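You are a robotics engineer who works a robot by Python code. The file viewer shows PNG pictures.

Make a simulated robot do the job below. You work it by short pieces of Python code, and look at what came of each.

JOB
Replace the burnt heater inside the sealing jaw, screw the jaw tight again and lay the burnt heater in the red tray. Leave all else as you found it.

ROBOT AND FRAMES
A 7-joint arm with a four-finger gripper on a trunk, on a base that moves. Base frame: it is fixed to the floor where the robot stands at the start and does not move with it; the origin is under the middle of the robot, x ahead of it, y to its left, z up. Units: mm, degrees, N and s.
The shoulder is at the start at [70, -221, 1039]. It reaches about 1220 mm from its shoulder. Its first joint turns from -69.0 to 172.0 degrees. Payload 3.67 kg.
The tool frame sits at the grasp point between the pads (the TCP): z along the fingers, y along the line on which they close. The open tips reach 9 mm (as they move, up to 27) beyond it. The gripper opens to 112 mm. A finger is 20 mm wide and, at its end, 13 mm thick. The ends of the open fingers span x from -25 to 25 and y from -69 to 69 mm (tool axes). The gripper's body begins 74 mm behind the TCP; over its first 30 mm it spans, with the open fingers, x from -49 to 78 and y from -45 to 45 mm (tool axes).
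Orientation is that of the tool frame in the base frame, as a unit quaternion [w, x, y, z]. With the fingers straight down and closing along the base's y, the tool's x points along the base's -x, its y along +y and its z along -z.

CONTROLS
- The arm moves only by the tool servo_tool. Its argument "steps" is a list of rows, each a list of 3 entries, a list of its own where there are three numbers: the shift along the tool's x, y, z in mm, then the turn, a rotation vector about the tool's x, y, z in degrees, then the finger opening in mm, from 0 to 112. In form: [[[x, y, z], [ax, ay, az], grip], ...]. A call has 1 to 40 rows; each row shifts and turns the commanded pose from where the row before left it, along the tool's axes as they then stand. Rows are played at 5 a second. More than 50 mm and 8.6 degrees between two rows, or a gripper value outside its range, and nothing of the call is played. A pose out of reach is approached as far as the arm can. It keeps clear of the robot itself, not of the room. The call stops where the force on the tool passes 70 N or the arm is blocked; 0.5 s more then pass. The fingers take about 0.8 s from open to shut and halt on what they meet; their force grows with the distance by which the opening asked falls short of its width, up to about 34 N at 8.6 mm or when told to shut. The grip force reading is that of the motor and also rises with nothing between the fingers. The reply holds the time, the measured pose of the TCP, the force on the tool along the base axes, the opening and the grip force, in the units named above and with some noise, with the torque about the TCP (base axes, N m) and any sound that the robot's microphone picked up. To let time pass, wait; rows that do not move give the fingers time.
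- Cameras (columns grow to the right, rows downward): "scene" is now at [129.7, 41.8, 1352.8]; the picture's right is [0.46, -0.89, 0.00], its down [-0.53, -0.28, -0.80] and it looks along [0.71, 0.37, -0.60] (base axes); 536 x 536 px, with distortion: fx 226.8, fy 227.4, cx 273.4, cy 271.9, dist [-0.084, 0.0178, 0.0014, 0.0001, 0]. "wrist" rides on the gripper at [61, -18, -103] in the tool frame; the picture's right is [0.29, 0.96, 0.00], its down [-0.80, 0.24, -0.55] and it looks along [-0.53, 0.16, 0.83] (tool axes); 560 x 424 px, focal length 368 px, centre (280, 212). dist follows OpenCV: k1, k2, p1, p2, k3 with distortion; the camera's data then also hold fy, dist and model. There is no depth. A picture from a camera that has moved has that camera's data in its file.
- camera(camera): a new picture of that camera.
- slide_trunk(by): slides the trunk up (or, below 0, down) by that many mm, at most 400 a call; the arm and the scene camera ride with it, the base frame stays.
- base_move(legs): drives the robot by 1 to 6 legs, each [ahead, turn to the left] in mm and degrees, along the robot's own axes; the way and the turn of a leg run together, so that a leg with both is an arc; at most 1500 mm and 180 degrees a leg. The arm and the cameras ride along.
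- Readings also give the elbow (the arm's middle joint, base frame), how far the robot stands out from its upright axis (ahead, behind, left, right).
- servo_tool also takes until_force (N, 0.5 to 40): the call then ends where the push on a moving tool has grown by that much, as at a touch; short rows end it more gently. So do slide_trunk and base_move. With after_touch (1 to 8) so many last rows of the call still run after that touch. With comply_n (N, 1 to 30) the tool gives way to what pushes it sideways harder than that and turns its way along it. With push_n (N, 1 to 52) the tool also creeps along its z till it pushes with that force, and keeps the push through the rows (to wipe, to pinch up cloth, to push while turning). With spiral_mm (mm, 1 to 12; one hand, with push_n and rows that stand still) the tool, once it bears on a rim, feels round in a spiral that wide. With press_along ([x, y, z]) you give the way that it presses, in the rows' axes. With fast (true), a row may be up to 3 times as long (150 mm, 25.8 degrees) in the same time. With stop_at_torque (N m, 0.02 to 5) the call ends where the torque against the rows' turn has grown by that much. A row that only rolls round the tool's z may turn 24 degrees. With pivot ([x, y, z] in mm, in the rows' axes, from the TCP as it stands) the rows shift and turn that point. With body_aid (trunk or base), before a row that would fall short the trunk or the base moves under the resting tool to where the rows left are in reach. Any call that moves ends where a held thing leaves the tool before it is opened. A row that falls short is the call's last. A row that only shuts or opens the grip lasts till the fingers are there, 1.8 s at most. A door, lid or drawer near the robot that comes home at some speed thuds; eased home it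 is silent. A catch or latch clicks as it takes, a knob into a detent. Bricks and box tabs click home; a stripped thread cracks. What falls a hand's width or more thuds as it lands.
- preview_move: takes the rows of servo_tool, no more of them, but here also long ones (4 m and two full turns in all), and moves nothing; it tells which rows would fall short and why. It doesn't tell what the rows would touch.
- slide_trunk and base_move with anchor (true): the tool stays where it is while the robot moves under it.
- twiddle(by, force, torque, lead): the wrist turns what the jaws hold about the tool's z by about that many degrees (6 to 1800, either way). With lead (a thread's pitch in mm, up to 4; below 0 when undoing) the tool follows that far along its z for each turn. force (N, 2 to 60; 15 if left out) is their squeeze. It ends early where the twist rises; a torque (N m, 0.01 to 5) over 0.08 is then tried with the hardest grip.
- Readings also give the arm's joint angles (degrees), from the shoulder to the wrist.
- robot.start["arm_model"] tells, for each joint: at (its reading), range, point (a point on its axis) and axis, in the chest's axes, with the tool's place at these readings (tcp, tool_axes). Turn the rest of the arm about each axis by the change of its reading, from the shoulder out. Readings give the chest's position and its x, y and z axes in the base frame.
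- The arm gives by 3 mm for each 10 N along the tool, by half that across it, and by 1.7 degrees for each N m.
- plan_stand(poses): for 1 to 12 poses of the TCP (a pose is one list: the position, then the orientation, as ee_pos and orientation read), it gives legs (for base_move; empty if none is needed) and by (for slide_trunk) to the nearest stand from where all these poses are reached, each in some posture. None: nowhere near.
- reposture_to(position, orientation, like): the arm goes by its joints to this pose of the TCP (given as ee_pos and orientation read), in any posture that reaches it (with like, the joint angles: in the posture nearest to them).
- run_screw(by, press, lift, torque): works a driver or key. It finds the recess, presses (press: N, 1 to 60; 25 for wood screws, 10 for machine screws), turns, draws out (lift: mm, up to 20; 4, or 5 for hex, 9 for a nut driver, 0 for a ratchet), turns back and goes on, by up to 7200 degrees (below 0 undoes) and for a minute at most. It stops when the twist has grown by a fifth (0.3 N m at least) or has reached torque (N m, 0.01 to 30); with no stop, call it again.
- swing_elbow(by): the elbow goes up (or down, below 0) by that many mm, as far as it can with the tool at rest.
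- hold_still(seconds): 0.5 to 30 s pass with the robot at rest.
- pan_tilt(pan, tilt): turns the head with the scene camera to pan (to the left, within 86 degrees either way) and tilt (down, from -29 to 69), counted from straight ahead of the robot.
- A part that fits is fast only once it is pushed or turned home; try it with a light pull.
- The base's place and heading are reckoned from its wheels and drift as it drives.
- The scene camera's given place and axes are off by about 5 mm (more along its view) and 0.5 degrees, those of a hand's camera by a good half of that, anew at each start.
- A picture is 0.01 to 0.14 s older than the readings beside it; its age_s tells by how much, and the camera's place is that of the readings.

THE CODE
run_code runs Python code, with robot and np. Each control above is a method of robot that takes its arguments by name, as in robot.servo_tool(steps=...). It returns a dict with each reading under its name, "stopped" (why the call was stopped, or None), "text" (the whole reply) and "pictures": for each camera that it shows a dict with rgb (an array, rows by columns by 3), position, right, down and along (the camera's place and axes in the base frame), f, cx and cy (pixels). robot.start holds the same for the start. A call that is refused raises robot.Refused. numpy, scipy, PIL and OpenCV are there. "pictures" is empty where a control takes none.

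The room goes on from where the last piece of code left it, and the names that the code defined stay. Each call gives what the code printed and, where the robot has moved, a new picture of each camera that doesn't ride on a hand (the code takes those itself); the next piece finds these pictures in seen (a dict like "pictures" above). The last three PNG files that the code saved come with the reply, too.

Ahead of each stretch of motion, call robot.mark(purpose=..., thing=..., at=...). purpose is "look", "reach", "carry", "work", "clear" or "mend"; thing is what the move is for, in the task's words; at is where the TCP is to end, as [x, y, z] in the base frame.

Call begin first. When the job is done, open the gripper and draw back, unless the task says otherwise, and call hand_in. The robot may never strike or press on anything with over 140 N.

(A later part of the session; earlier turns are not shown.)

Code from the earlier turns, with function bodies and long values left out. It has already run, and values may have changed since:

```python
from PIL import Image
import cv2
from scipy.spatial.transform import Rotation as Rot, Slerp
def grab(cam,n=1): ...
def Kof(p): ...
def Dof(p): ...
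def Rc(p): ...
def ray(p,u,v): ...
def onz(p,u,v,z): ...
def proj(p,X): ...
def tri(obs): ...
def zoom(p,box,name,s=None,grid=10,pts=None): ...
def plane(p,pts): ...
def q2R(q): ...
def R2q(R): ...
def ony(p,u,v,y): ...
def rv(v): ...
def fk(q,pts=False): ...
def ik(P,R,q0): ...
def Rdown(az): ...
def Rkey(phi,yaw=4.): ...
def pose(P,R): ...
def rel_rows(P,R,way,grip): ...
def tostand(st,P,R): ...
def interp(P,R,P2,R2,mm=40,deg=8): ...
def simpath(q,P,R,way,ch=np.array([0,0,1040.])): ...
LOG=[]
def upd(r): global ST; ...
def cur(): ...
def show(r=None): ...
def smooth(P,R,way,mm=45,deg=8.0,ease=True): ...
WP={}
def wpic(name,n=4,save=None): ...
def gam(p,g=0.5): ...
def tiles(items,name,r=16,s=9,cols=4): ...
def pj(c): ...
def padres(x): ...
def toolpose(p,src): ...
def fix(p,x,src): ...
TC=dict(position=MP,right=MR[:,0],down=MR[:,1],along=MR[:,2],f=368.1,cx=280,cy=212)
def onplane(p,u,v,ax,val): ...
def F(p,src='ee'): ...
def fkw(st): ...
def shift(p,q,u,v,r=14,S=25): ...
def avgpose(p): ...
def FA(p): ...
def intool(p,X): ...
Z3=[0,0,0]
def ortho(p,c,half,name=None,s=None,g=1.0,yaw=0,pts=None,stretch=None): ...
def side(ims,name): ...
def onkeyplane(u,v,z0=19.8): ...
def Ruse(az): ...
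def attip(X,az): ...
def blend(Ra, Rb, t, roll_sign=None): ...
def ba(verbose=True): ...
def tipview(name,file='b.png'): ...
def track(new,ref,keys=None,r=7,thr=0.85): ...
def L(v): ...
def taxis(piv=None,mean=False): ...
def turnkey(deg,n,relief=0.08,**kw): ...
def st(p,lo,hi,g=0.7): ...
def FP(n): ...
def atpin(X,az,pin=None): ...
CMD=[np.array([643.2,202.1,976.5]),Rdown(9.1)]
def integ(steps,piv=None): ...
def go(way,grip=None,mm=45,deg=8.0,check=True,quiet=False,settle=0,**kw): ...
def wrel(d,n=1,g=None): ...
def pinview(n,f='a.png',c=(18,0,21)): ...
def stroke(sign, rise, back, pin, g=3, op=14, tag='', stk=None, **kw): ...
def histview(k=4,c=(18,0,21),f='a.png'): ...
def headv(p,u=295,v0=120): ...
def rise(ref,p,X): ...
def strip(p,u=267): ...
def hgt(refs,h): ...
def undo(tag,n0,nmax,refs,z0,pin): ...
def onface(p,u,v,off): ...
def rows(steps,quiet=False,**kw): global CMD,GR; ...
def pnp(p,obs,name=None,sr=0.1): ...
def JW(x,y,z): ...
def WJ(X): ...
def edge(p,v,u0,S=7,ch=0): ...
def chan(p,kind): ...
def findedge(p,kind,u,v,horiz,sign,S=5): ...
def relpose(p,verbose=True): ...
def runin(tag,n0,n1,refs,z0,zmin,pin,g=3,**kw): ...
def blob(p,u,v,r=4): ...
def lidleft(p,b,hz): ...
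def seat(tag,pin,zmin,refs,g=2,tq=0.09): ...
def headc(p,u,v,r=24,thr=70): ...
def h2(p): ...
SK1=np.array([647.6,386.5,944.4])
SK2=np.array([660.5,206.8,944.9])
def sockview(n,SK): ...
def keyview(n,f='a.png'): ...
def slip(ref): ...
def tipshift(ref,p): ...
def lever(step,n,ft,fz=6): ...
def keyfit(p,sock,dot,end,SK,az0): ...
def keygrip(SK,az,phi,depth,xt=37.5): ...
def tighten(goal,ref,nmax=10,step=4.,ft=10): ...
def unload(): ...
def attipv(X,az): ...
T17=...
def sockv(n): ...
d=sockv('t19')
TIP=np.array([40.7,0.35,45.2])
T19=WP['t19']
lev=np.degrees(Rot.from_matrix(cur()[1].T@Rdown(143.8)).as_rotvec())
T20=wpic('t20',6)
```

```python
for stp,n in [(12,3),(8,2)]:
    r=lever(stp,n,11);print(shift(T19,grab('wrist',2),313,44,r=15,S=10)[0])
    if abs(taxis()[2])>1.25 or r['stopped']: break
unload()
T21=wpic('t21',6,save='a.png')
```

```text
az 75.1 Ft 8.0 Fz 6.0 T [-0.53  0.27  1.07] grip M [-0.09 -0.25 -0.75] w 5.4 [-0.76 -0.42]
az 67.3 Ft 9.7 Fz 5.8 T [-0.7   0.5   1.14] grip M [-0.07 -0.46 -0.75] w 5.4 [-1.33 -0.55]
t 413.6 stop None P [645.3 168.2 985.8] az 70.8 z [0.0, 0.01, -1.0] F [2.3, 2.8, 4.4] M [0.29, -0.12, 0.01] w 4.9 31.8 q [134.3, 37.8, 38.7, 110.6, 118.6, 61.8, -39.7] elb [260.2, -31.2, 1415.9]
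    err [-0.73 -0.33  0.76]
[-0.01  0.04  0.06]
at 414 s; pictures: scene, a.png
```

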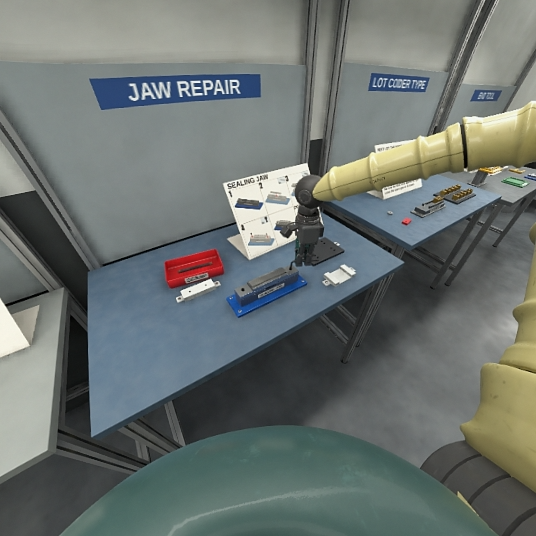

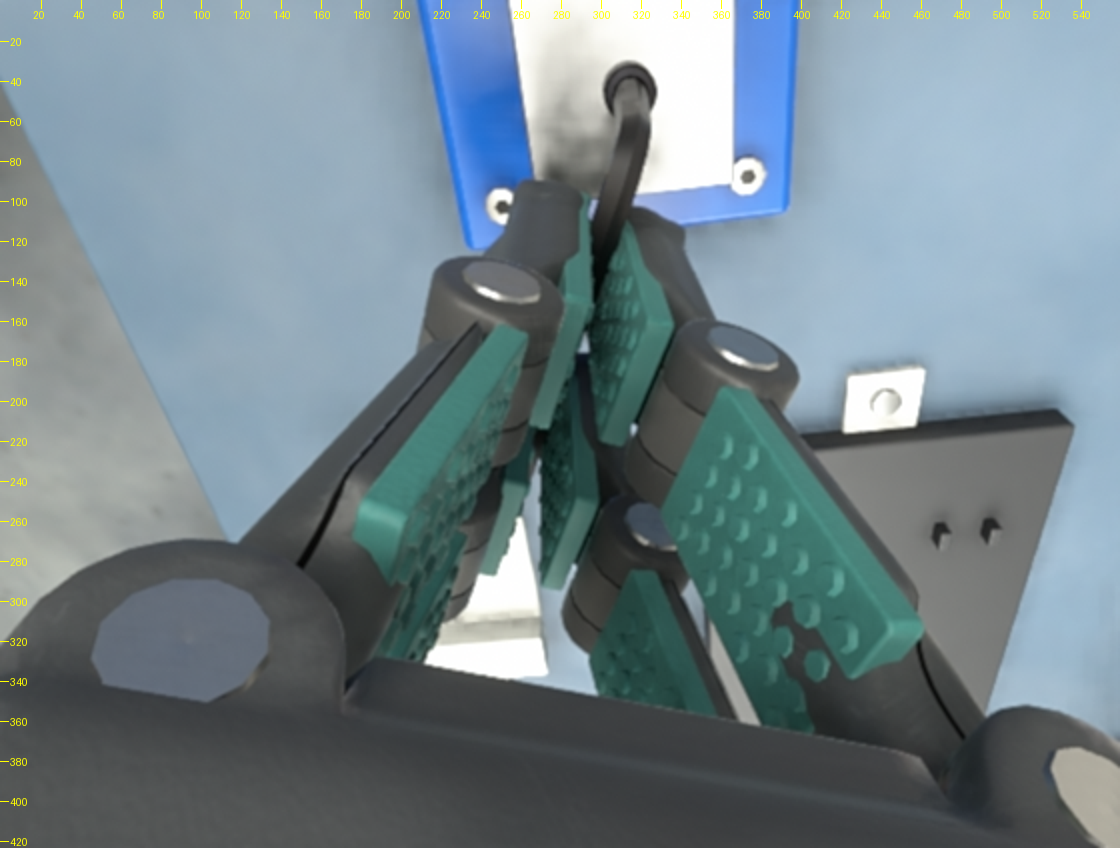

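```python
import inspect
p=wpic('r0',save='a.png')
s=grab('scene',4); zoom(s,(0,0,536,536),'b.png',s=2,grid=20)
zoom(WP['g2'],(0,0,560,424),'c.png',s=2,grid=20)
show()
```

```text
t 413.6 stop None P [645.3 168.2 985.8] az 70.8 z [0.0, 0.01, -1.0] F [2.3, 2.8, 4.4] M [0.29, -0.12, 0.01] w 4.9 31.8 q [134.3, 37.8, 38.7, 110.6, 118.6, 61.8, -39.7] elb [260.2, -31.2, 1415.9]
at 414 s; pictures: a.png, b.png, c.png
```

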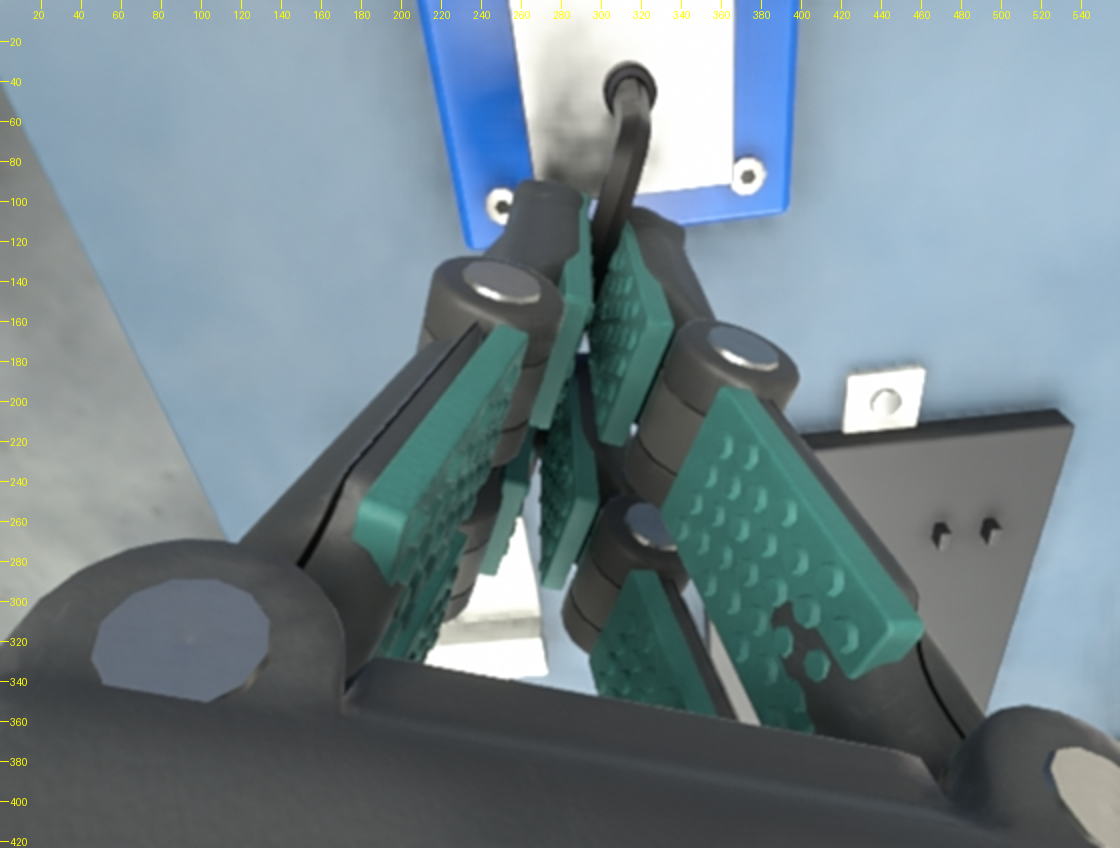

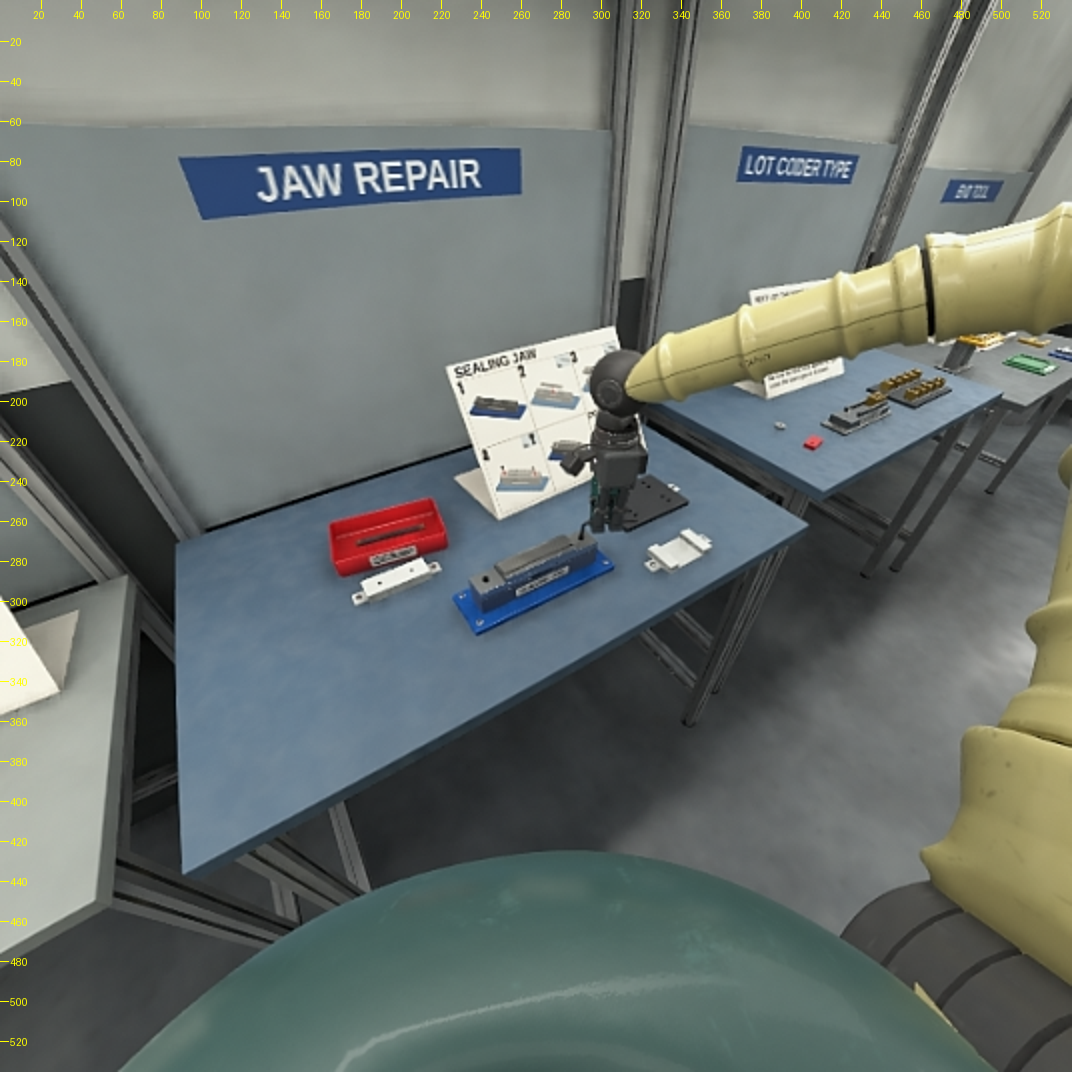

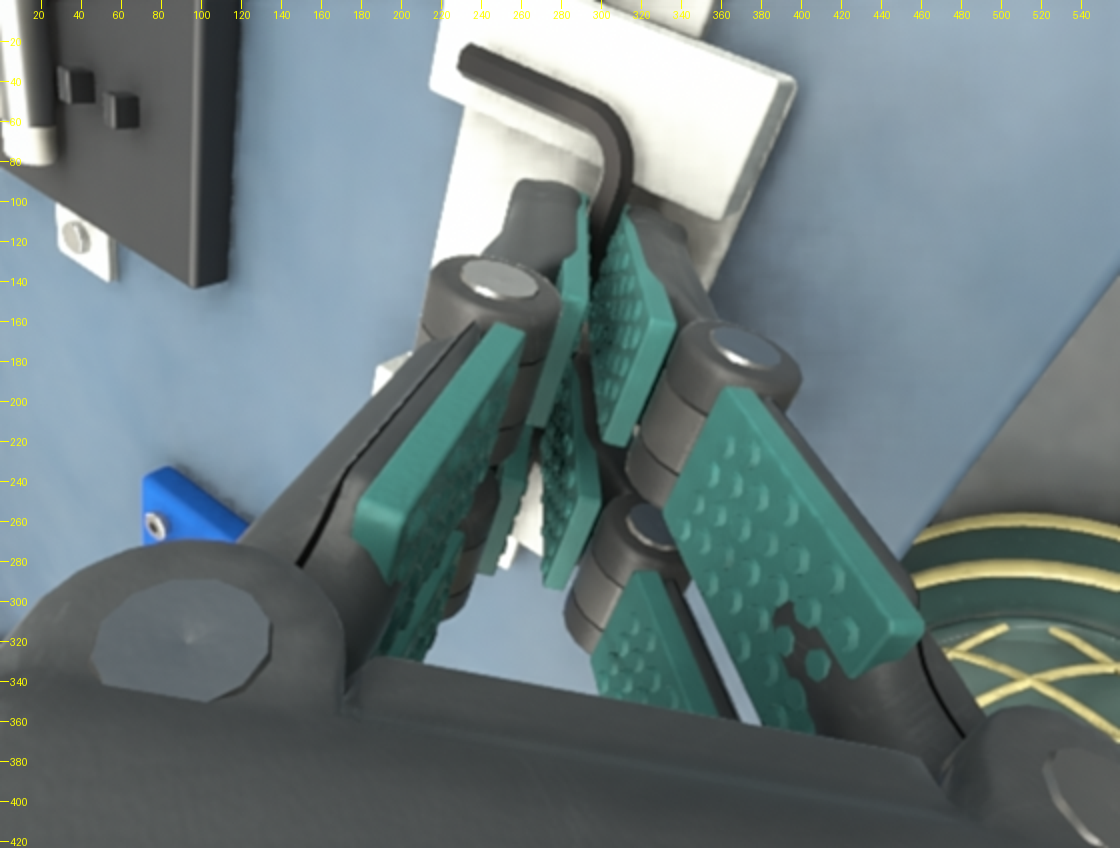

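```python
print(len(LOG), LOG[-1].keys())
for i,r in enumerate(LOG):
    P=np.array(r['ee_pos']);R=q2R(r['orientation'])
    for nm,SK in (('L',SK1),('R',SK2)):
        d=P-SK
        if 25<np.hypot(d[0],d[1])<60 and 20<d[2]<50 and r['width']<7:
            T=np.array(r['moment'])+np.cross(d/1000,r['wrist_force'])
            if abs(T[2])>0.15: print(i,r['t'],nm,'az %.1f'%np.degrees(np.arctan2(R[1,0],R[0,0])),'Tz %.2f'%T[2],r['stopped'])
```

```text
222 dict_keys(['stopped', 'text', 't', 'ee_pos', 'orientation', 'wrist_force', 'moment', 'width', 'grip_force', 'joint angles', 'elbow', "joints allow a turn about the tool's z of", 'trunk travel left (down, up)', 'robot x, y, heading', 'stands out', 'chest position', 'chest axes', 'head pan, tilt'])
165 362.9 L az 116.9 Tz 0.39 None
166 363.5 L az 115.6 Tz 0.48 None
167 364.0 L az 114.1 Tz 0.59 None
168 364.6 L az 112.2 Tz 0.57 None
169 365.0 L az 111.2 Tz 0.61 None
170 365.5 L az 109.2 Tz 0.64 None
171 365.9 L az 107.2 Tz 0.69 None
172 366.3 L az 105.2 Tz 0.67 None
173 366.9 L az 103.2 Tz 0.71 None
174 367.5 L az 101.2 Tz 0.72 None
175 368.0 L az 99.1 Tz 0.77 None
176 368.4 L az 96.9 Tz 0.78 None
177 369.0 L az 95.2 Tz 0.83 None
178 369.5 L az 93.4 Tz 0.85 None
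179 369.9 L az 91.4 Tz 0.76 None
187 379.4 L az 153.9 Tz 0.29 None
188 380.1 L az 151.3 Tz 0.75 None
189 380.6 L az 148.3 Tz 0.69 None
190 381.3 L az 145.4 Tz 0.92 None
191 381.9 L az 142.6 Tz 0.89 None
192 382.4 L az 139.4 Tz 0.88 None
193 383.2 L az 136.2 Tz 0.92 None
202 391.9 L az 141.9 Tz 0.77 None
203 392.4 L az 138.2 Tz 1.03 None
204 393.0 L az 134.5 Tz 1.13 None
205 393.5 L az 130.7 Tz 1.15 None
206 394.1 L az 126.4 Tz 1.15 None
207 394.8 L az 122.4 Tz 1.24 None
216 409.0 R az 126.5 Tz 0.40 None
217 410.1 R az 106.8 Tz 0.65 None
218 411.3 R az 86.8 Tz 0.98 None
219 412.2 R az 75.1 Tz 1.07 None
220 412.9 R az 67.3 Tz 1.14 None
at 414 s; pictures: none, as the robot has not moved
```

```python
for i,r in enumerate(LOG[:165]):
    P=np.array(r['ee_pos']);R=q2R(r['orientation'])
    out=''
    for nm,SK in (('L',SK1),('R',SK2)):
        d=P-SK
        if np.hypot(d[0],d[1])<70 and 0<d[2]<60:
            T=np.array(r['moment'])+np.cross(d/1000,r['wrist_force']);out='%s Tz %.2f'%(nm,T[2])
    print(i,r['t'],P,'az %.0f'%np.degrees(np.arctan2(R[1,0],R[0,0])),'tilt %.0f'%np.degrees(np.arccos(-R[2,2])),'w',r['width'],out,(r['stopped'] or '')[:40])
```

```text
az 9 tilt 1 w 15.8 R Tz 0.01 
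36 76.2 [643.5 204.7 966.6] az 9 tilt 0 w 15.8 R Tz -0.02 stopped in row 3: the force on the tool 
37 76.8 [642.3 205.2 965.8] az 9 tilt 0 w 8.9 R Tz 0.05 
38 79.0 [677.4 205.9 967.6] az 180 tilt 0 w 8.9 R Tz -0.01 
39 82.3 [642.3 204.9 967.6] az 9 tilt 0 w 9.7 R Tz -0.01 
40 84.5 [677.6 207.5 970.2] az 179 tilt 0 w 9.0 R Tz 0.03 
41 88.0 [642.6 203.3 968.9] az 9 tilt 0 w 9.0 R Tz -0.02 
42 90.2 [677.9 206.2 969.6] az 179 tilt 1 w 9.0 R Tz 0.05 
43 93.1 [643.4 203.5 968.3] az 9 tilt 0 w 9.0 R Tz 0.02 
44 95.3 [678.7 206.8 969.2] az 180 tilt 0 w 9.0 R Tz -0.03 
45 99.1 [640.5 204.1 970. ] az 9 tilt 0 w 9.0 R Tz -0.04 
46 101.5 [678.8 206.4 969.8] az 179 tilt 0 w 9.0 R Tz 0.03 
47 105.2 [643.4 204.1 967.4] az 9 tilt 0 w 9.4 R Tz -0.01 
48 107.4 [678.4 205.8 966.7] az 180 tilt 0 w 9.4 R Tz 0.01 
49 111.2 [642.1 203.6 968.7] az 9 tilt 0 w 9.4 R Tz -0.02 
50 113.4 [678.2 206.1 968.1] az 179 tilt 0 w 9.4 R Tz 0.01 
51 117.2 [645.1 204.3 968.4] az 9 tilt 0 w 10.0 R Tz 0.02 
52 119.6 [678.2 205.8 974.5] az 179 tilt 0 w 10.0 R Tz -0.00 
53 120.2 [677.7 205.2 969.7] az 179 tilt 0 w 9.7 R Tz -0.01 
54 121.0 [677.2 205.3 970.1] az 179 tilt 0 w 16.0 R Tz -0.04 
55 126.1 [665.4 390.6 977.1] az 9 tilt 0 w 16.0 L Tz -0.01 
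56 127.0 [665.4 390.4 966.5] az 9 tilt 0 w 16.0 L Tz -0.00 
57 127.6 [666.1 389.4 965.4] az 9 tilt 0 w 10.0 L Tz -0.02 
58 129.8 [628.3 386.3 968.5] az 179 tilt 0 w 9.0 L Tz -0.01 
59 133.7 [667.2 388.5 967.2] az 9 tilt 0 w 9.0 L Tz -0.01 
60 135.8 [628.1 386.9 968.2] az 179 tilt 0 w 9.0 L Tz -0.00 
61 138.8 [665.2 388.9 969. ] az 9 tilt 0 w 9.0 L Tz -0.05 
62 141.0 [629.  386.5 970.2] az 179 tilt 0 w 9.0 L Tz -0.00 
63 144.0 [664.6 388.1 968.8] az 9 tilt 0 w 9.0 L Tz 0.01 
64 146.2 [628.2 386.3 969.3] az 179 tilt 0 w 9.0 L Tz 0.03 
65 149.1 [664.4 388.8 970.5] az 9 tilt 0 w 9.0 L Tz -0.01 
66 151.4 [629.4 386.3 970.4] az 179 tilt 0 w 9.0 L Tz -0.00 
67 154.7 [666.9 389.  970.3] az 9 tilt 0 w 9.0 L Tz -0.01 
68 156.9 [627.7 387.1 969. ] az 179 tilt 0 w 9.0 L Tz -0.00 
69 160.2 [664.7 389.1 970.7] az 9 tilt 0 w 9.0 L Tz -0.00 
70 162.6 [629.1 386.1 971.6] az 179 tilt 0 w 9.0 L Tz -0.01 
71 165.9 [665.4 388.7 971.2] az 9 tilt 0 w 9.0 L Tz -0.01 
72 168.2 [627.7 385.9 972. ] az 179 tilt 1 w 9.0 L Tz -0.04 
73 171.9 [664.2 389.3 969.9] az 9 tilt 0 w 9.5 L Tz -0.01 
74 174.1 [627.8 387.8 972.6] az 179 tilt 0 w 9.5 L Tz -0.01 
75 174.8 [628.7 386.5 971.1] az 179 tilt 0 w 15.5 L Tz 0.02 
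76 177.6 [655.2 295.2 986.8] az 94 tilt 0 w 63.6  
77 178.8 [654.2 295.7 961.3] az 94 tilt 0 w 51.7  
78 179.4 [653.8 295.8 961.1] az 94 tilt 0 w 39.9  
79 180.9 [654.8 296.2 972.7] az 94 tilt 0 w 39.9  
80 182.9 [564.5 289.8 924.9] az 94 tilt 0 w 39.9  
81 185.4 [564.9 290.6 911.7] az 94 tilt 0 w 39.9  stopped in row 9: the force on the tool 
82 185.8 [564.8 290.6 911.7] az 94 tilt 0 w 39.9  
83 187.1 [564.9 290.9 912. ] az 94 tilt 0 w 51.8  
84 188.8 [651.6 286.1 985.9] az 94 tilt 9 w 51.6  
85 189.6 [653.3 289.3 962.8] az 94 tilt 9 w 23.9  
86 190.7 [653.4 288.5 952.8] az 94 tilt 9 w 23.9  
87 191.4 [654.1 290.1 953.7] az 94 tilt 9 w 11.8  
88 192.4 [653.6 289.8 973.3] az 94 tilt 9 w 11.8  
89 194.7 [892.  479.8 953.2] az 85 tilt 9 w 11.8  
90 195.5 [890.5 479.1 924.7] az 85 tilt 9 w 11.8  
91 197.0 [891.  478.7 915.2] az 85 tilt 9 w 11.8  stopped in row 5: the force on the tool 
92 198.7 [887.8 477.  965.7] az 85 tilt 9 w 24.4  
93 202.2 [751.9  -2.5 948.1] az 94 tilt 9 w 30.4  
94 203.1 [749.7  -2.2 932.1] az 94 tilt 9 w 24.3  
95 204.1 [750.9  -1.8 923.3] az 94 tilt 9 w 24.3  
96 205.0 [752.3  -0.3 921.9] az 94 tilt 9 w 12.0  
97 205.9 [751.6  -0.5 941.6] az 94 tilt 9 w 12.0  
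98 208.2 [653.5 290.1 963.4] az 94 tilt 9 w 12.0  
99 210.0 [656.  289.2 954.4] az 94 tilt 9 w 12.0  stopped in row 7: the force on the tool 
100 212.3 [652.3 288.2 984.5] az 94 tilt 9 w 52.0  
101 214.0 [563.1 292.3 916.3] az 94 tilt 0 w 56.0  
102 214.8 [564.1 291.3 910.1] az 94 tilt 0 w 52.2  
103 215.7 [565.1 289.5 911.2] az 94 tilt 0 w 40.1  
104 216.6 [565.2 288.1 928.4] az 94 tilt 0 w 40.1  
105 219.4 [654.6 294.7 971. ] az 94 tilt 0 w 40.1  
106 220.7 [653.6 296.8 966.2] az 94 tilt 0 w 40.1  
107 222.2 [654.1 297.2 959.1] az 94 tilt 0 w 40.1  
108 223.3 [653.1 296.8 960.4] az 94 tilt 0 w 40.1  
109 224.4 [653.5 296.8 960.3] az 94 tilt 0 w 51.5  
110 227.4 [627.4 386.7 981.1] az 179 tilt 0 w 16.3 L Tz -0.01 
111 228.3 [629.8 385.8 970. ] az 179 tilt 0 w 16.3 L Tz -0.00 
112 229.0 [628.9 386.5 970.2] az 179 tilt 0 w 9.5 L Tz -0.00 
113 232.0 [664.8 388.1 970.3] az 9 tilt 0 w 8.9 L Tz -0.01 
114 235.4 [629.3 386.7 970.3] az 179 tilt 0 w 9.7 L Tz 0.02 
115 237.6 [665.7 388.4 969.6] az 9 tilt 0 w 9.7 L Tz 0.01 
116 240.7 [629.6 386.7 969.9] az 179 tilt 0 w 9.7 L Tz 0.03 
117 243.1 [664.8 388.9 969.4] az 9 tilt 0 w 9.7 L Tz 0.01 
118 246.2 [628.  385.5 968.3] az 179 tilt 0 w 9.8 L Tz 0.00 
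119 248.7 [665.3 388.4 967.6] az 9 tilt 1 w 9.8 L Tz 0.04 
120 252.7 [629.5 385.5 967.2] az 179 tilt 0 w 9.8 L Tz 0.00 
121 254.8 [665.3 388.8 967.3] az 9 tilt 0 w 9.7 L Tz -0.02 
122 257.9 [629.1 386.8 966.6] az 179 tilt 0 w 9.7 L Tz -0.01 
123 260.1 [664.1 388.  967.1] az 9 tilt 0 w 9.7 L Tz 0.03 
124 264.1 [628.7 385.5 968.4] az 179 tilt 0 w 8.8 L Tz 0.01 
125 266.2 [664.5 389.7 968. ] az 9 tilt 0 w 8.8 L Tz 0.02 
126 269.1 [629.7 387.3 968.4] az 179 tilt 0 w 8.8 L Tz -0.02 
127 271.3 [665.  389.9 968.4] az 9 tilt 0 w 8.8 L Tz -0.00 
128 274.2 [629.8 386.3 966.6] az 179 tilt 0 w 9.7 L Tz 0.02 
129 278.9 [663.  395.  967.7] az 28 tilt 0 w 8.7 L Tz -0.02 stopped in row 20: the torque grew by th
130 279.4 [663.1 394.6 967.3] az 28 tilt 0 w 14.8 L Tz -0.01 
131 282.9 [649.7 343.3 942.8] az 94 tilt 0 w 50.1  
132 283.9 [649.5 343.4 943.4] az 94 tilt 0 w 40.0  
133 284.5 [649.6 343.1 943.3] az 94 tilt 0 w 53.8  
134 287.8 [680.3 206.4 976.9] az 179 tilt 0 w 16.1 R Tz 0.02 
135 288.9 [679.4 204.4 969. ] az 179 tilt 0 w 16.1 R Tz 0.01 
136 289.8 [679.3 206.6 970.1] az 179 tilt 0 w 9.4 R Tz -0.03 
137 292.8 [642.4 203.7 968.6] az 9 tilt 0 w 9.4 R Tz -0.02 
138 295.9 [676.8 205.6 971.6] az 179 tilt 0 w 8.9 R Tz 0.01 
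139 298.1 [642.6 203.4 970.5] az 9 tilt 1 w 8.9 R Tz 0.02 
140 301.2 [678.7 206.1 968. ] az 179 tilt 0 w 9.2 R Tz 0.01 
141 303.4 [644.  203.6 967.5] az 9 tilt 0 w 9.2 R Tz 0.00 
code125:8: RuntimeWarning: invalid value encountered in arccos
  print(i,r['t'],P,'az %.0f'%np.degrees(np.arctan2(R[1,0],R[0,0])),'tilt %.0f'%np.degrees(np.arccos(-R[2,2])),'w',r['width'],out,(r['stopped'] or '')[:40])
142 306.9 [675.8 206.9 968.1] az 179 tilt nan w 9.2 R Tz 0.05 
143 309.1 [643.6 203.9 967. ] az 9 tilt 0 w 9.2 R Tz 0.01 
144 312.6 [677.3 206.8 968.8] az 179 tilt nan w 10.2 R Tz 0.04 
145 314.8 [642.9 203.6 967.4] az 9 tilt 0 w 10.2 R Tz -0.01 
146 318.0 [678.7 205.8 969.3] az 179 tilt 0 w 10.2 R Tz 0.01 
147 320.2 [642.9 204.3 968.9] az 9 tilt 0 w 10.2 R Tz -0.03 
148 323.3 [677.7 206.3 967.4] az 179 tilt 0 w 9.7 R Tz 0.01 
149 325.5 [644.1 204.8 965.8] az 9 tilt 0 w 9.7 R Tz 0.01 
150 328.8 [677.2 206.7 968.2] az 179 tilt 0 w 8.8 R Tz -0.05 
151 333.2 [642.7 205.1 966.9] az 9 tilt 1 w 8.8 R Tz -0.00 
152 337.0 [680.5 207.3 967.8] az 179 tilt 0 w 8.8 R Tz 0.02 
153 339.9 [659.4 187.7 967.9] az 87 tilt 0 w 8.8 R Tz -0.03 stopped in row 12: the torque grew by th
154 340.8 [654.4 188.9 968. ] az 72 tilt 0 w 9.5 R Tz 0.13 
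155 341.5 [655.7 189.7 967.5] az 72 tilt 0 w 15.2 R Tz -0.03 
156 346.7 [567.7  28.7 928.1] az -86 tilt 30 w 12.4  
157 348.6 [576.8  30.  914.9] az -86 tilt 30 w 12.1  stopped in row 5: the force on the tool 
158 349.4 [577.2  30.2 914.6] az -86 tilt 30 w 5.6  
159 350.4 [578.3  30.5 957.4] az -86 tilt 30 w 5.6  
160 356.8 [665.1 353.9 994.4] az 144 tilt 60 w 5.6 L Tz -0.01 
161 357.8 [667.2 352.  988.4] az 144 tilt 60 w 5.6 L Tz 0.00 
162 359.4 [667.9 351.4 982.2] az 144 tilt 60 w 5.6 L Tz -0.01 
163 362.0 [651.  346.1 983.2] az 118 tilt 61 w 5.6 L Tz 0.03 stopped in row 10: the torque grew by th
164 362.4 [651.  346.  983.2] az 118 tilt 61 w 5.6 L Tz 0.10
at 414 s; pictures: none, as the robot has not moved
```

```python
for i,r in enumerate(LOG[:36]):
    P=np.array(r['ee_pos']);R=q2R(r['orientation'])
    out=''
    for nm,SK in (('L',SK1),('R',SK2)):
        d=P-SK
        if np.hypot(d[0],d[1])<70 and 0<d[2]<60:
            T=np.array(r['moment'])+np.cross(d/1000,r['wrist_force']);out='%s Tz %.2f'%(nm,T[2])
    print(i,r['t'],P,'az %.0f'%np.degrees(np.arctan2(R[1,0],R[0,0])),'w',r['width'],out,(r['stopped'] or '')[:70])
for k in WP: print(k,WP[k]['st']['t'] if 'st' in WP[k] else None,end='; ')
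```

```text
0 21.4 [ 650.5  388.3 1057.9] az 10 w 112.0  
1 23.5 [645.7 224.9 989.8] az -45 w 112.0 R Tz 0.02 
2 25.9 [559.   45.1 966.2] az -86 w 89.9  
3 27.5 [532.6  22.9 945.4] az -85 w 50.0  
4 29.4 [569.   26.2 926.4] az -86 w 12.0  
5 29.9 [569.1  26.3 926.3] az -86 w 12.0  
6 30.4 [569.7  28.4 926.7] az -86 w 12.0  
7 31.9 [576.6  29.1 915.1] az -86 w 12.0  
8 32.6 [576.9  29.4 915. ] az -86 w 5.8  
9 33.7 [578.1  31.3 959.4] az -86 w 5.8  
10 39.5 [666.3 164.1 994.3] az 123 w 5.8 R Tz -0.03 
11 40.9 [667.1 167.1 989.7] az 124 w 5.8 R Tz -0.01 
12 42.7 [666.3 165.9 987.5] az 123 w 5.8 R Tz 0.01 stopped in row 6: the force on the tool changed by as much as was aske
13 43.9 [667.1 165.9 985. ] az 123 w 5.8 R Tz 0.01 
14 44.3 [669.  164.8 984.6] az 125 w 5.8 R Tz -0.00 
15 44.9 [669.5 164.9 984.9] az 128 w 5.8 R Tz -0.00 
16 45.5 [672.1 165.6 985.8] az 130 w 5.8 R Tz -0.03 
17 46.0 [673.1 166.7 983.5] az 133 w 5.8 R Tz -0.07 
18 46.6 [673.4 167.  985.2] az 135 w 5.8 R Tz -0.03 
19 47.1 [676.8 169.1 985. ] az 138 w 5.8 R Tz -0.04 
20 47.5 [679.2 169.2 984.6] az 141 w 5.8 R Tz 0.05 
21 48.2 [680.3 169.9 985.2] az 143 w 5.8 R Tz -0.00 
22 48.7 [681.9 170.8 983.6] az 146 w 5.8 R Tz 0.00 
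23 49.3 [683.5 172.5 984.9] az 148 w 5.8 R Tz -0.00 
24 51.8 [700.3 195.  984.5] az -172 w 5.8 R Tz -0.01 
25 52.5 [700.8 196.5 995.3] az -172 w 5.8 R Tz 0.01 
26 55.0 [650.4 341.2 991. ] az 120 w 5.8 L Tz 0.06 
27 55.9 [652.8 346.4 991. ] az 120 w 5.8 L Tz 0.03 
28 56.6 [650.6 345.3 989.2] az 120 w 5.8 L Tz -0.02 
29 58.1 [651.4 344.5 984.8] az 120 w 5.8 L Tz -0.04 
30 60.9 [674.9 354.9 985.4] az 155 w 5.8 L Tz -0.03 
31 61.6 [675.  356.1 993.3] az 155 w 5.8 L Tz 0.01 
32 68.1 [576.5  27.8 929.8] az -86 w 5.8  
33 70.3 [576.5  29.6 914.5] az -86 w 5.8  stopped in row 7: the force on the tool changed by as much as was aske
34 71.5 [569.6  31.  927.5] az -86 w 12.1  
35 74.8 [642.7 202.  974.4] az 9 w 15.8 R Tz 0.01 
a 21.4; b 23.5; c 25.9; d 27.5; e 29.4; e2 30.4; g 31.9; g2 32.6; h 33.7; i 39.5; j 40.9; k 42.7; k2 43.9; k3 46.0; k4 49.3; k5 51.8; l 52.5; m 55.0; n 55.9; o 58.1; o2 60.9; q 61.6; u 68.1; u2 70.3; u3 71.5; v 74.8; v2 76.2; v3 76.8; v4 79.0; x1 121.0; y 126.1; y3 127.6; y4 129.8; z1 177.6; z2 179.4; z3 180.9; z4 182.9; z5 185.4; z6 187.1; h1 188.8; h2 190.7; h3 191.4; h4 192.4; h5 194.7; h6 197.0; h7 198.7; n1 202.2; n2 204.1; n3 205.0; n4 205.9; n5 208.2; n6 210.0; n7 212.3; z7 214.8; z8 216.6; z9 219.4; z10 220.7; z11 222.2; z12 223.3; y5 227.4; y6 228.3; y7 229.0; y8 232.0; q1 282.9; q2 283.9; q3 284.5; x2 287.8; x3 288.9; x4 289.8; x5 292.8; x6 341.5; e3 346.7; g3 348.6; g4 349.4; g5 350.4; t1 356.8; t2 357.8; t3 359.4; t4 362.0; t5 365.0; t6 369.9; t7 371.5; t7b 371.5; t8 374.2; t9 378.5; t9b 377.2; t10 383.2; t11 384.5; t12 385.2; t13 387.9; t14 390.8; t15 394.1; t16 396.4; t17 398.3; t18 400.0; t19 407.5; t20 411.3; t21 413.6; r0 413.6;
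at 414 s; pictures: none, as the robot has not moved
```

```python
for k,f in (('t8','a.png'),('t13','b.png'),('t4','c.png')):
    zoom(WP[k],(0,0,560,424),f,s=2,grid=20); r=WP[k]['st']; show(r)
for i in range(178,203): 
    r=LOG[i];R=q2R(r['orientation']);print(i,r['t'],r['ee_pos'],'az %.1f'%np.degrees(np.arctan2(R[1,0],R[0,0])),np.round(R[2],2),r['width'],r['wrist_force'])
```

```text
t 374.2 stop None P [678.4 356.8 990.2] az 159.6 z [0.3, 0.818, -0.491] F [0.3, -0.1, -0.2] M [0.0, 0.01, 0.02] w 5.3 32.6 q [88.8, 54.0, 86.7, 116.2, 128.7, 36.1, -138.4] elb [239.0, -125.5, 1131.8]
t 387.9 stop None P [680.6 367.6 990.8] az 148.8 z [-0.008, -0.006, -1.0] F [-0.4, -0.1, 0.2] M [0.0, 0.02, -0.02] w 22.2 0.1 q [124.6, 24.9, 56.3, 109.8, 116.0, 65.8, -97.8] elb [376.6, 47.3, 1397.3]
t 362.0 stop stopped in row 10: the torque grew by the amount asked; the commanded pose is now the measured one P [651.  346.1 983.2] az 117.7 z [0.772, 0.402, -0.492] F [0.9, 0.8, -0.5] M [-0.04, -0.06, -0.01] w 5.6 32.4 q [90.3, 57.4, 83.0, 136.1, 37.7, 39.4, -33.0] elb [210.2, -139.2, 1136.4]
178 369.5 [635.2, 348.5, 983.0] az 93.4 [-0.02  0.87 -0.49] 5.9 [3.7, -4.7, 2.1]
179 369.9 [633.5, 350.3, 983.9] az 91.4 [-0.02  0.87 -0.49] 5.9 [3.1, -2.1, 5.4]
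180 370.7 [635.9, 347.7, 982.2] az 94.7 [-0.    0.87 -0.49] 5.3 [1.2, -1.8, 1.4]
181 371.5 [634.8, 348.0, 993.5] az 95.2 [-0.    0.87 -0.49] 5.3 [-0.4, -0.5, -0.1]
182 374.2 [678.4, 356.8, 990.2] az 159.6 [ 0.01  0.87 -0.49] 5.3 [0.3, -0.1, -0.2]
183 374.8 [676.4, 358.4, 989.2] az 159.6 [ 0.01  0.87 -0.49] 5.3 [1.0, 0.1, 0.0]
184 376.4 [676.4, 356.6, 985.8] az 159.5 [ 0.01  0.87 -0.49] 5.3 [1.2, -0.9, 7.8]
185 377.2 [678.5, 360.6, 983.7] az 159.7 [ 0.01  0.87 -0.5 ] 5.3 [0.0, -0.7, -0.2]
186 378.5 [678.3, 358.8, 982.6] az 159.5 [ 0.01  0.87 -0.49] 5.3 [-0.4, -1.2, 8.6]
187 379.4 [677.5, 357.5, 981.9] az 153.9 [ 0.01  0.87 -0.49] 5.3 [1.0, 0.9, 9.0]
188 380.1 [673.4, 356.5, 983.9] az 151.3 [-0.01  0.87 -0.49] 5.5 [4.9, 4.5, 9.1]
189 380.6 [673.6, 355.2, 982.0] az 148.3 [-0.01  0.87 -0.49] 5.5 [6.7, 4.0, 7.9]
190 381.3 [671.7, 354.6, 982.9] az 145.4 [-0.01  0.88 -0.48] 5.5 [8.5, 5.4, 8.6]
191 381.9 [668.6, 353.4, 982.5] az 142.6 [-0.01  0.88 -0.48] 5.5 [8.6, 7.7, 9.9]
192 382.4 [666.8, 352.6, 982.6] az 139.4 [-0.01  0.87 -0.49] 5.5 [7.9, 10.7, 6.4]
193 383.2 [665.7, 352.0, 981.7] az 136.2 [-0.01  0.87 -0.49] 5.5 [9.3, 9.0, 6.3]
194 383.8 [667.0, 351.0, 981.0] az 139.7 [ 0.01  0.87 -0.49] 5.5 [2.4, 3.1, 2.9]
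195 384.5 [668.6, 351.1, 979.9] az 141.0 [ 0.01  0.87 -0.49] 5.5 [2.7, -1.0, 1.4]
196 385.2 [667.5, 351.4, 980.4] az 140.9 [ 0.01  0.87 -0.5 ] 14.2 [-1.3, -1.1, 0.2]
197 387.9 [680.6, 367.6, 990.8] az 148.8 [ 0.   -0.01 -1.  ] 22.2 [-0.4, -0.1, 0.2]
198 389.2 [682.5, 362.9, 983.5] az 148.7 [ 0.09 -0.   -1.  ] 4.6 [-0.5, 1.1, 0.2]
199 390.1 [679.5, 366.2, 988.6] az 148.8 [-0.   -0.01 -1.  ] 4.6 [1.6, -0.8, -1.7]
200 390.8 [680.1, 366.3, 987.3] az 148.8 [ 0. -0. -1.] 4.6 [3.6, -2.3, 7.0]
201 391.3 [680.0, 363.3, 987.4] az 145.0 [ 0.  0. -1.] 4.6 [4.4, -2.8, 9.1]
202 391.9 [677.5, 361.9, 987.2] az 141.9 [-0.01 -0.   -1.  ] 5.1 [6.3, 2.0, 6.5]
at 414 s; pictures: a.png, b.png, c.png
```

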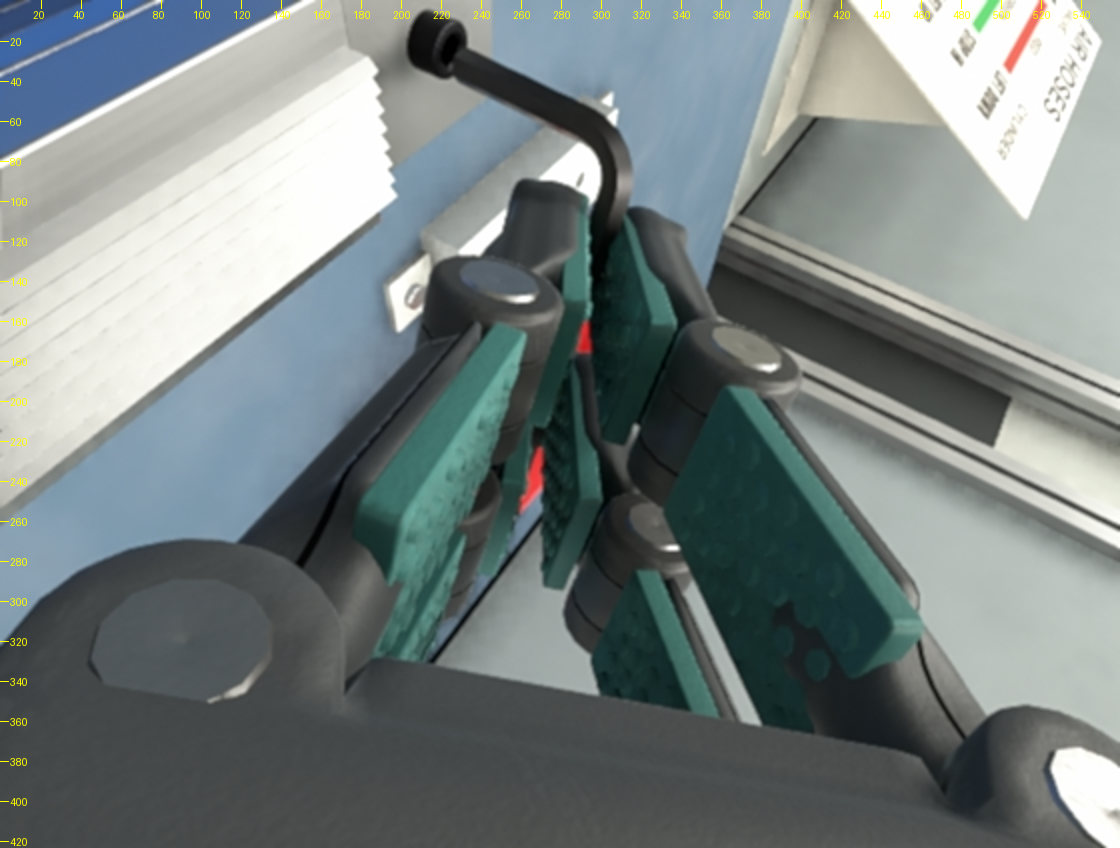

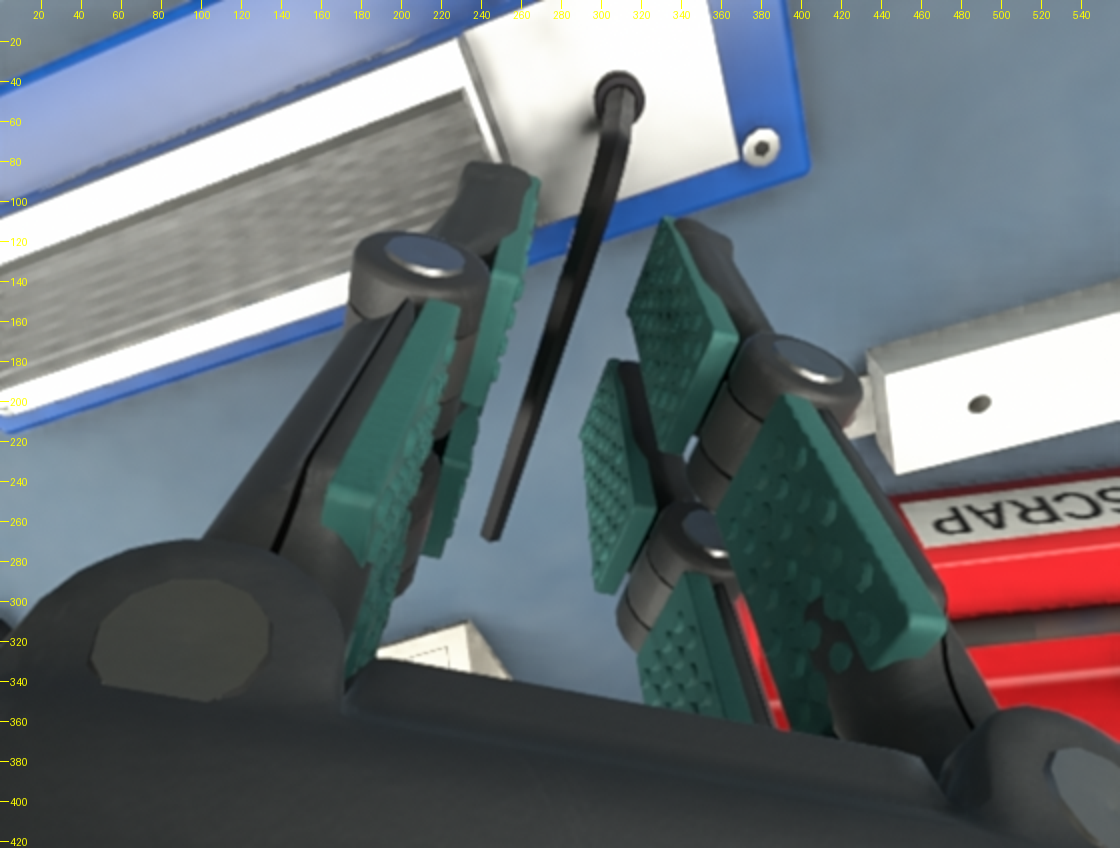

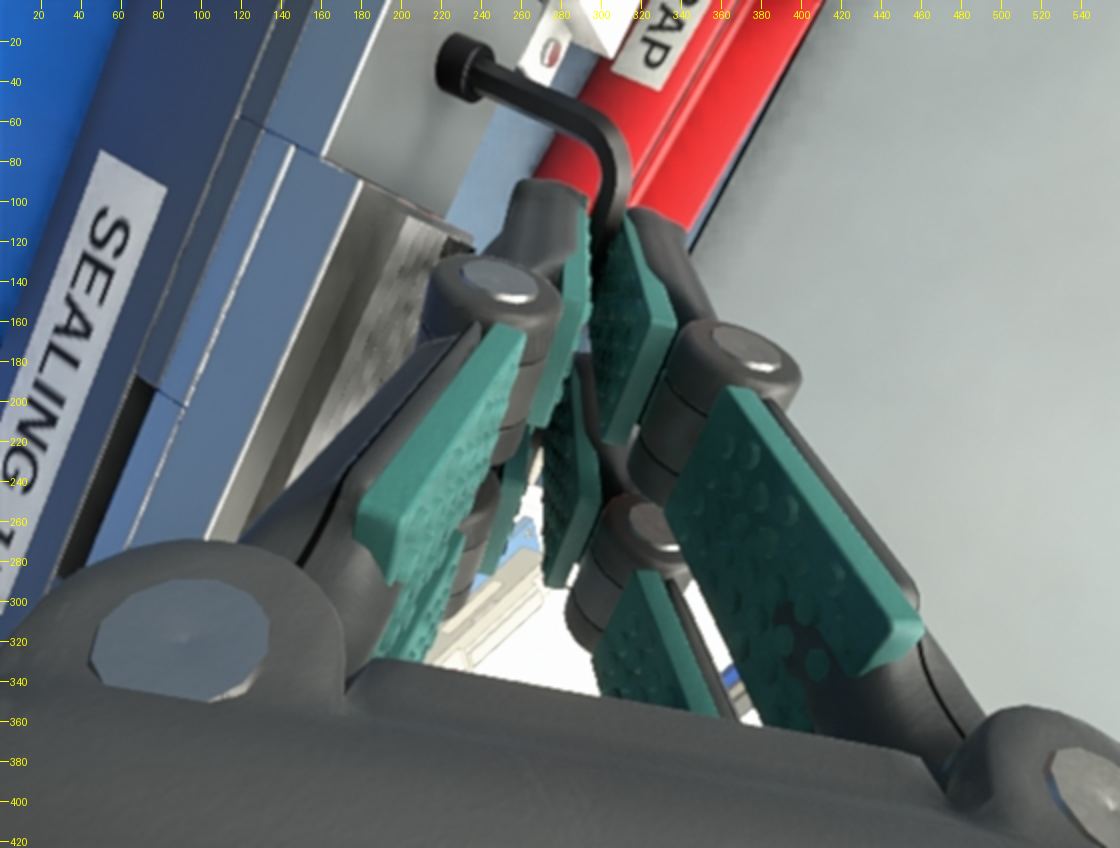

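```python
def keygrip2(B,az,phi,depth,pitch=0,xt=37.5):
    R=Rdown(az)@rv([0,pitch,0])@rv([phi,0,0]);return np.array(B)-R@[xt,0,depth],R
P,R=cur();B=P+R@[40.7,0.3,12.];print('bend',B,SK2)
Bs=np.array([SK2[0]-0.5,SK2[1],973.8])-Rdown(72)[:,0]*2.3
way=[keygrip2(Bs,71.5,-30,16,4),keygrip2(Bs,72,-60,19,4.5)]
print(way[-1][0])
path=smooth(*CMD,way,45,8.0);st_=[[Z3,Z3,20.]]+rel_rows(*CMD,path,20.)
t=robot.preview_move(steps=st_)['text'];print(t)
if 'every row' in t:
    robot.mark(purpose='reach',thing='hex key',at=L(way[-1][0]))
    rows(st_)
    p=wpic('r1',save='a.png')
```

```text
bend [658.98 206.65 974.19] [660.5 206.8 944.9]
[631.86 173.43 980.33]
every row is in reach
t 417.1 stop None P [631.8 173.9 980.4] az 71.4 z [0.829, -0.237, -0.507] F [-0.5, -0.5, -0.2] M [-0.01, 0.03, 0.02] w 19.8 0.1 q [131.7, 48.7, 34.3, 138.7, 21.6, 60.7, 29.1] elb [200.5, -89.6, 1353.7]
    err [-0.07  0.36  0.05]
at 417 s; pictures: scene, a.png
```

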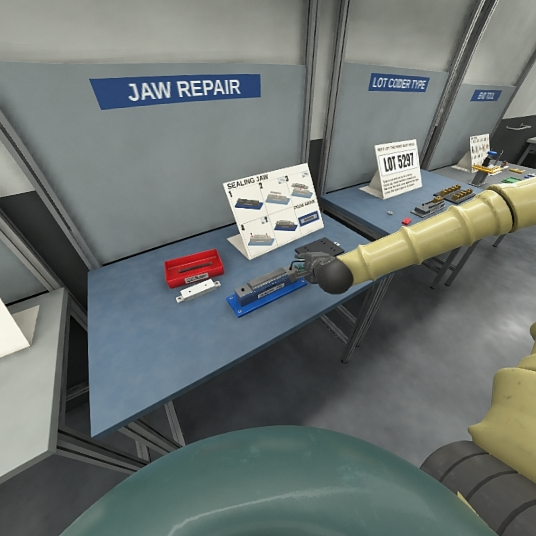

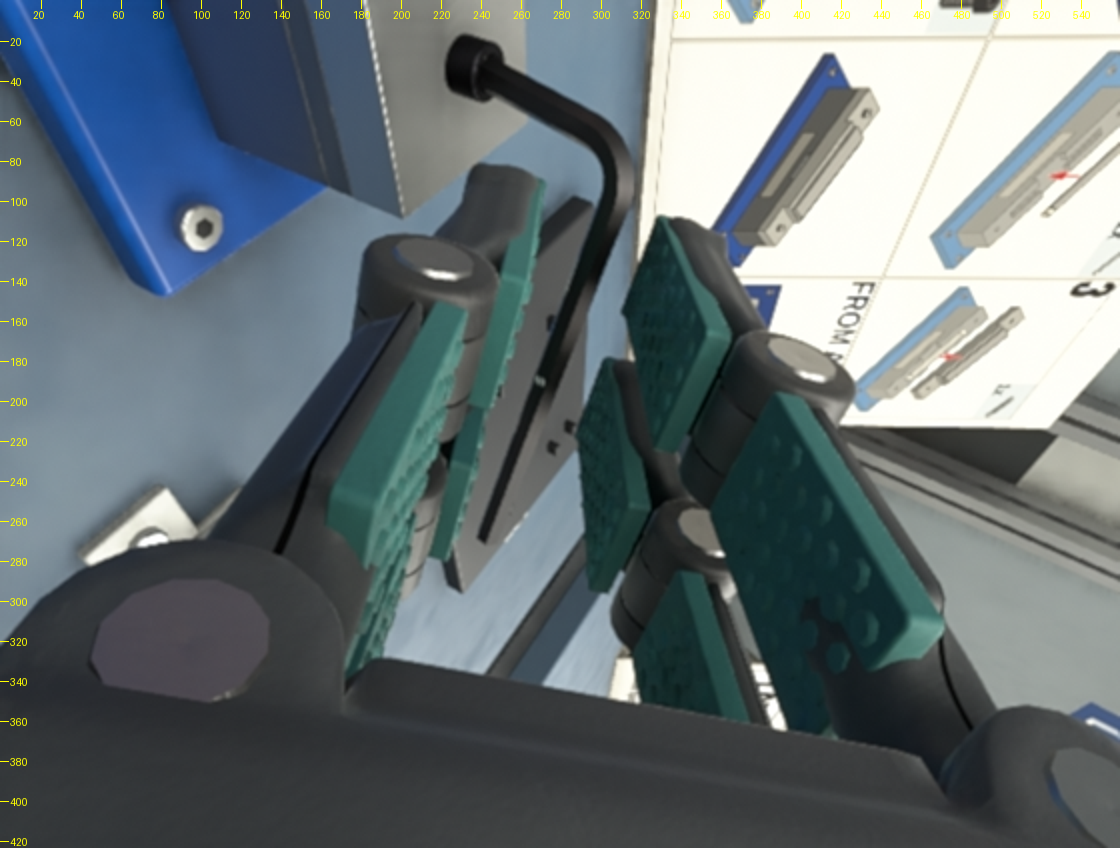

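```python
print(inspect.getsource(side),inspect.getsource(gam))
pts_t=np.array([[37.5,0,19.5],[20,0,19.5],[0,0,19.5],[-7.5,0,19.5],[-25,0,19.5],[-54.5,0,19.5],[37.5,-25.8,34.4],[37.5,-28.8,36.1]])
pp=proj(TC,pts_t);print(pp)
for k,f in (('r1','a.png'),('g3','b.png')):
    q=dict(WP[k]);q['rgb']=(255*(q['rgb']/255.)**0.6).astype(np.uint8);zoom(q,(200,0,340,290),f,s=4,pts=pp)
A=Image.open('a.png');Bm=Image.open('b.png');C=Image.new('RGB',(A.width*2,A.height));C.paste(A,(0,0));C.paste(Bm,(A.width,0));C.save('c.png')
import os;os.remove('a.png');os.remove('b.png')
```

```text
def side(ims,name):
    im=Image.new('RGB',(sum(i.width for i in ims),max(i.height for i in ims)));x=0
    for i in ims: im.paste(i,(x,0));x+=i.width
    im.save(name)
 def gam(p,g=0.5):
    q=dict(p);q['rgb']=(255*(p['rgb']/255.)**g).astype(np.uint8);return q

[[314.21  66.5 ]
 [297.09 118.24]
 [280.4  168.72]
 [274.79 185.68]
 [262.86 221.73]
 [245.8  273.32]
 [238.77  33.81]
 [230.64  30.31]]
at 417 s; pictures: c.png
```

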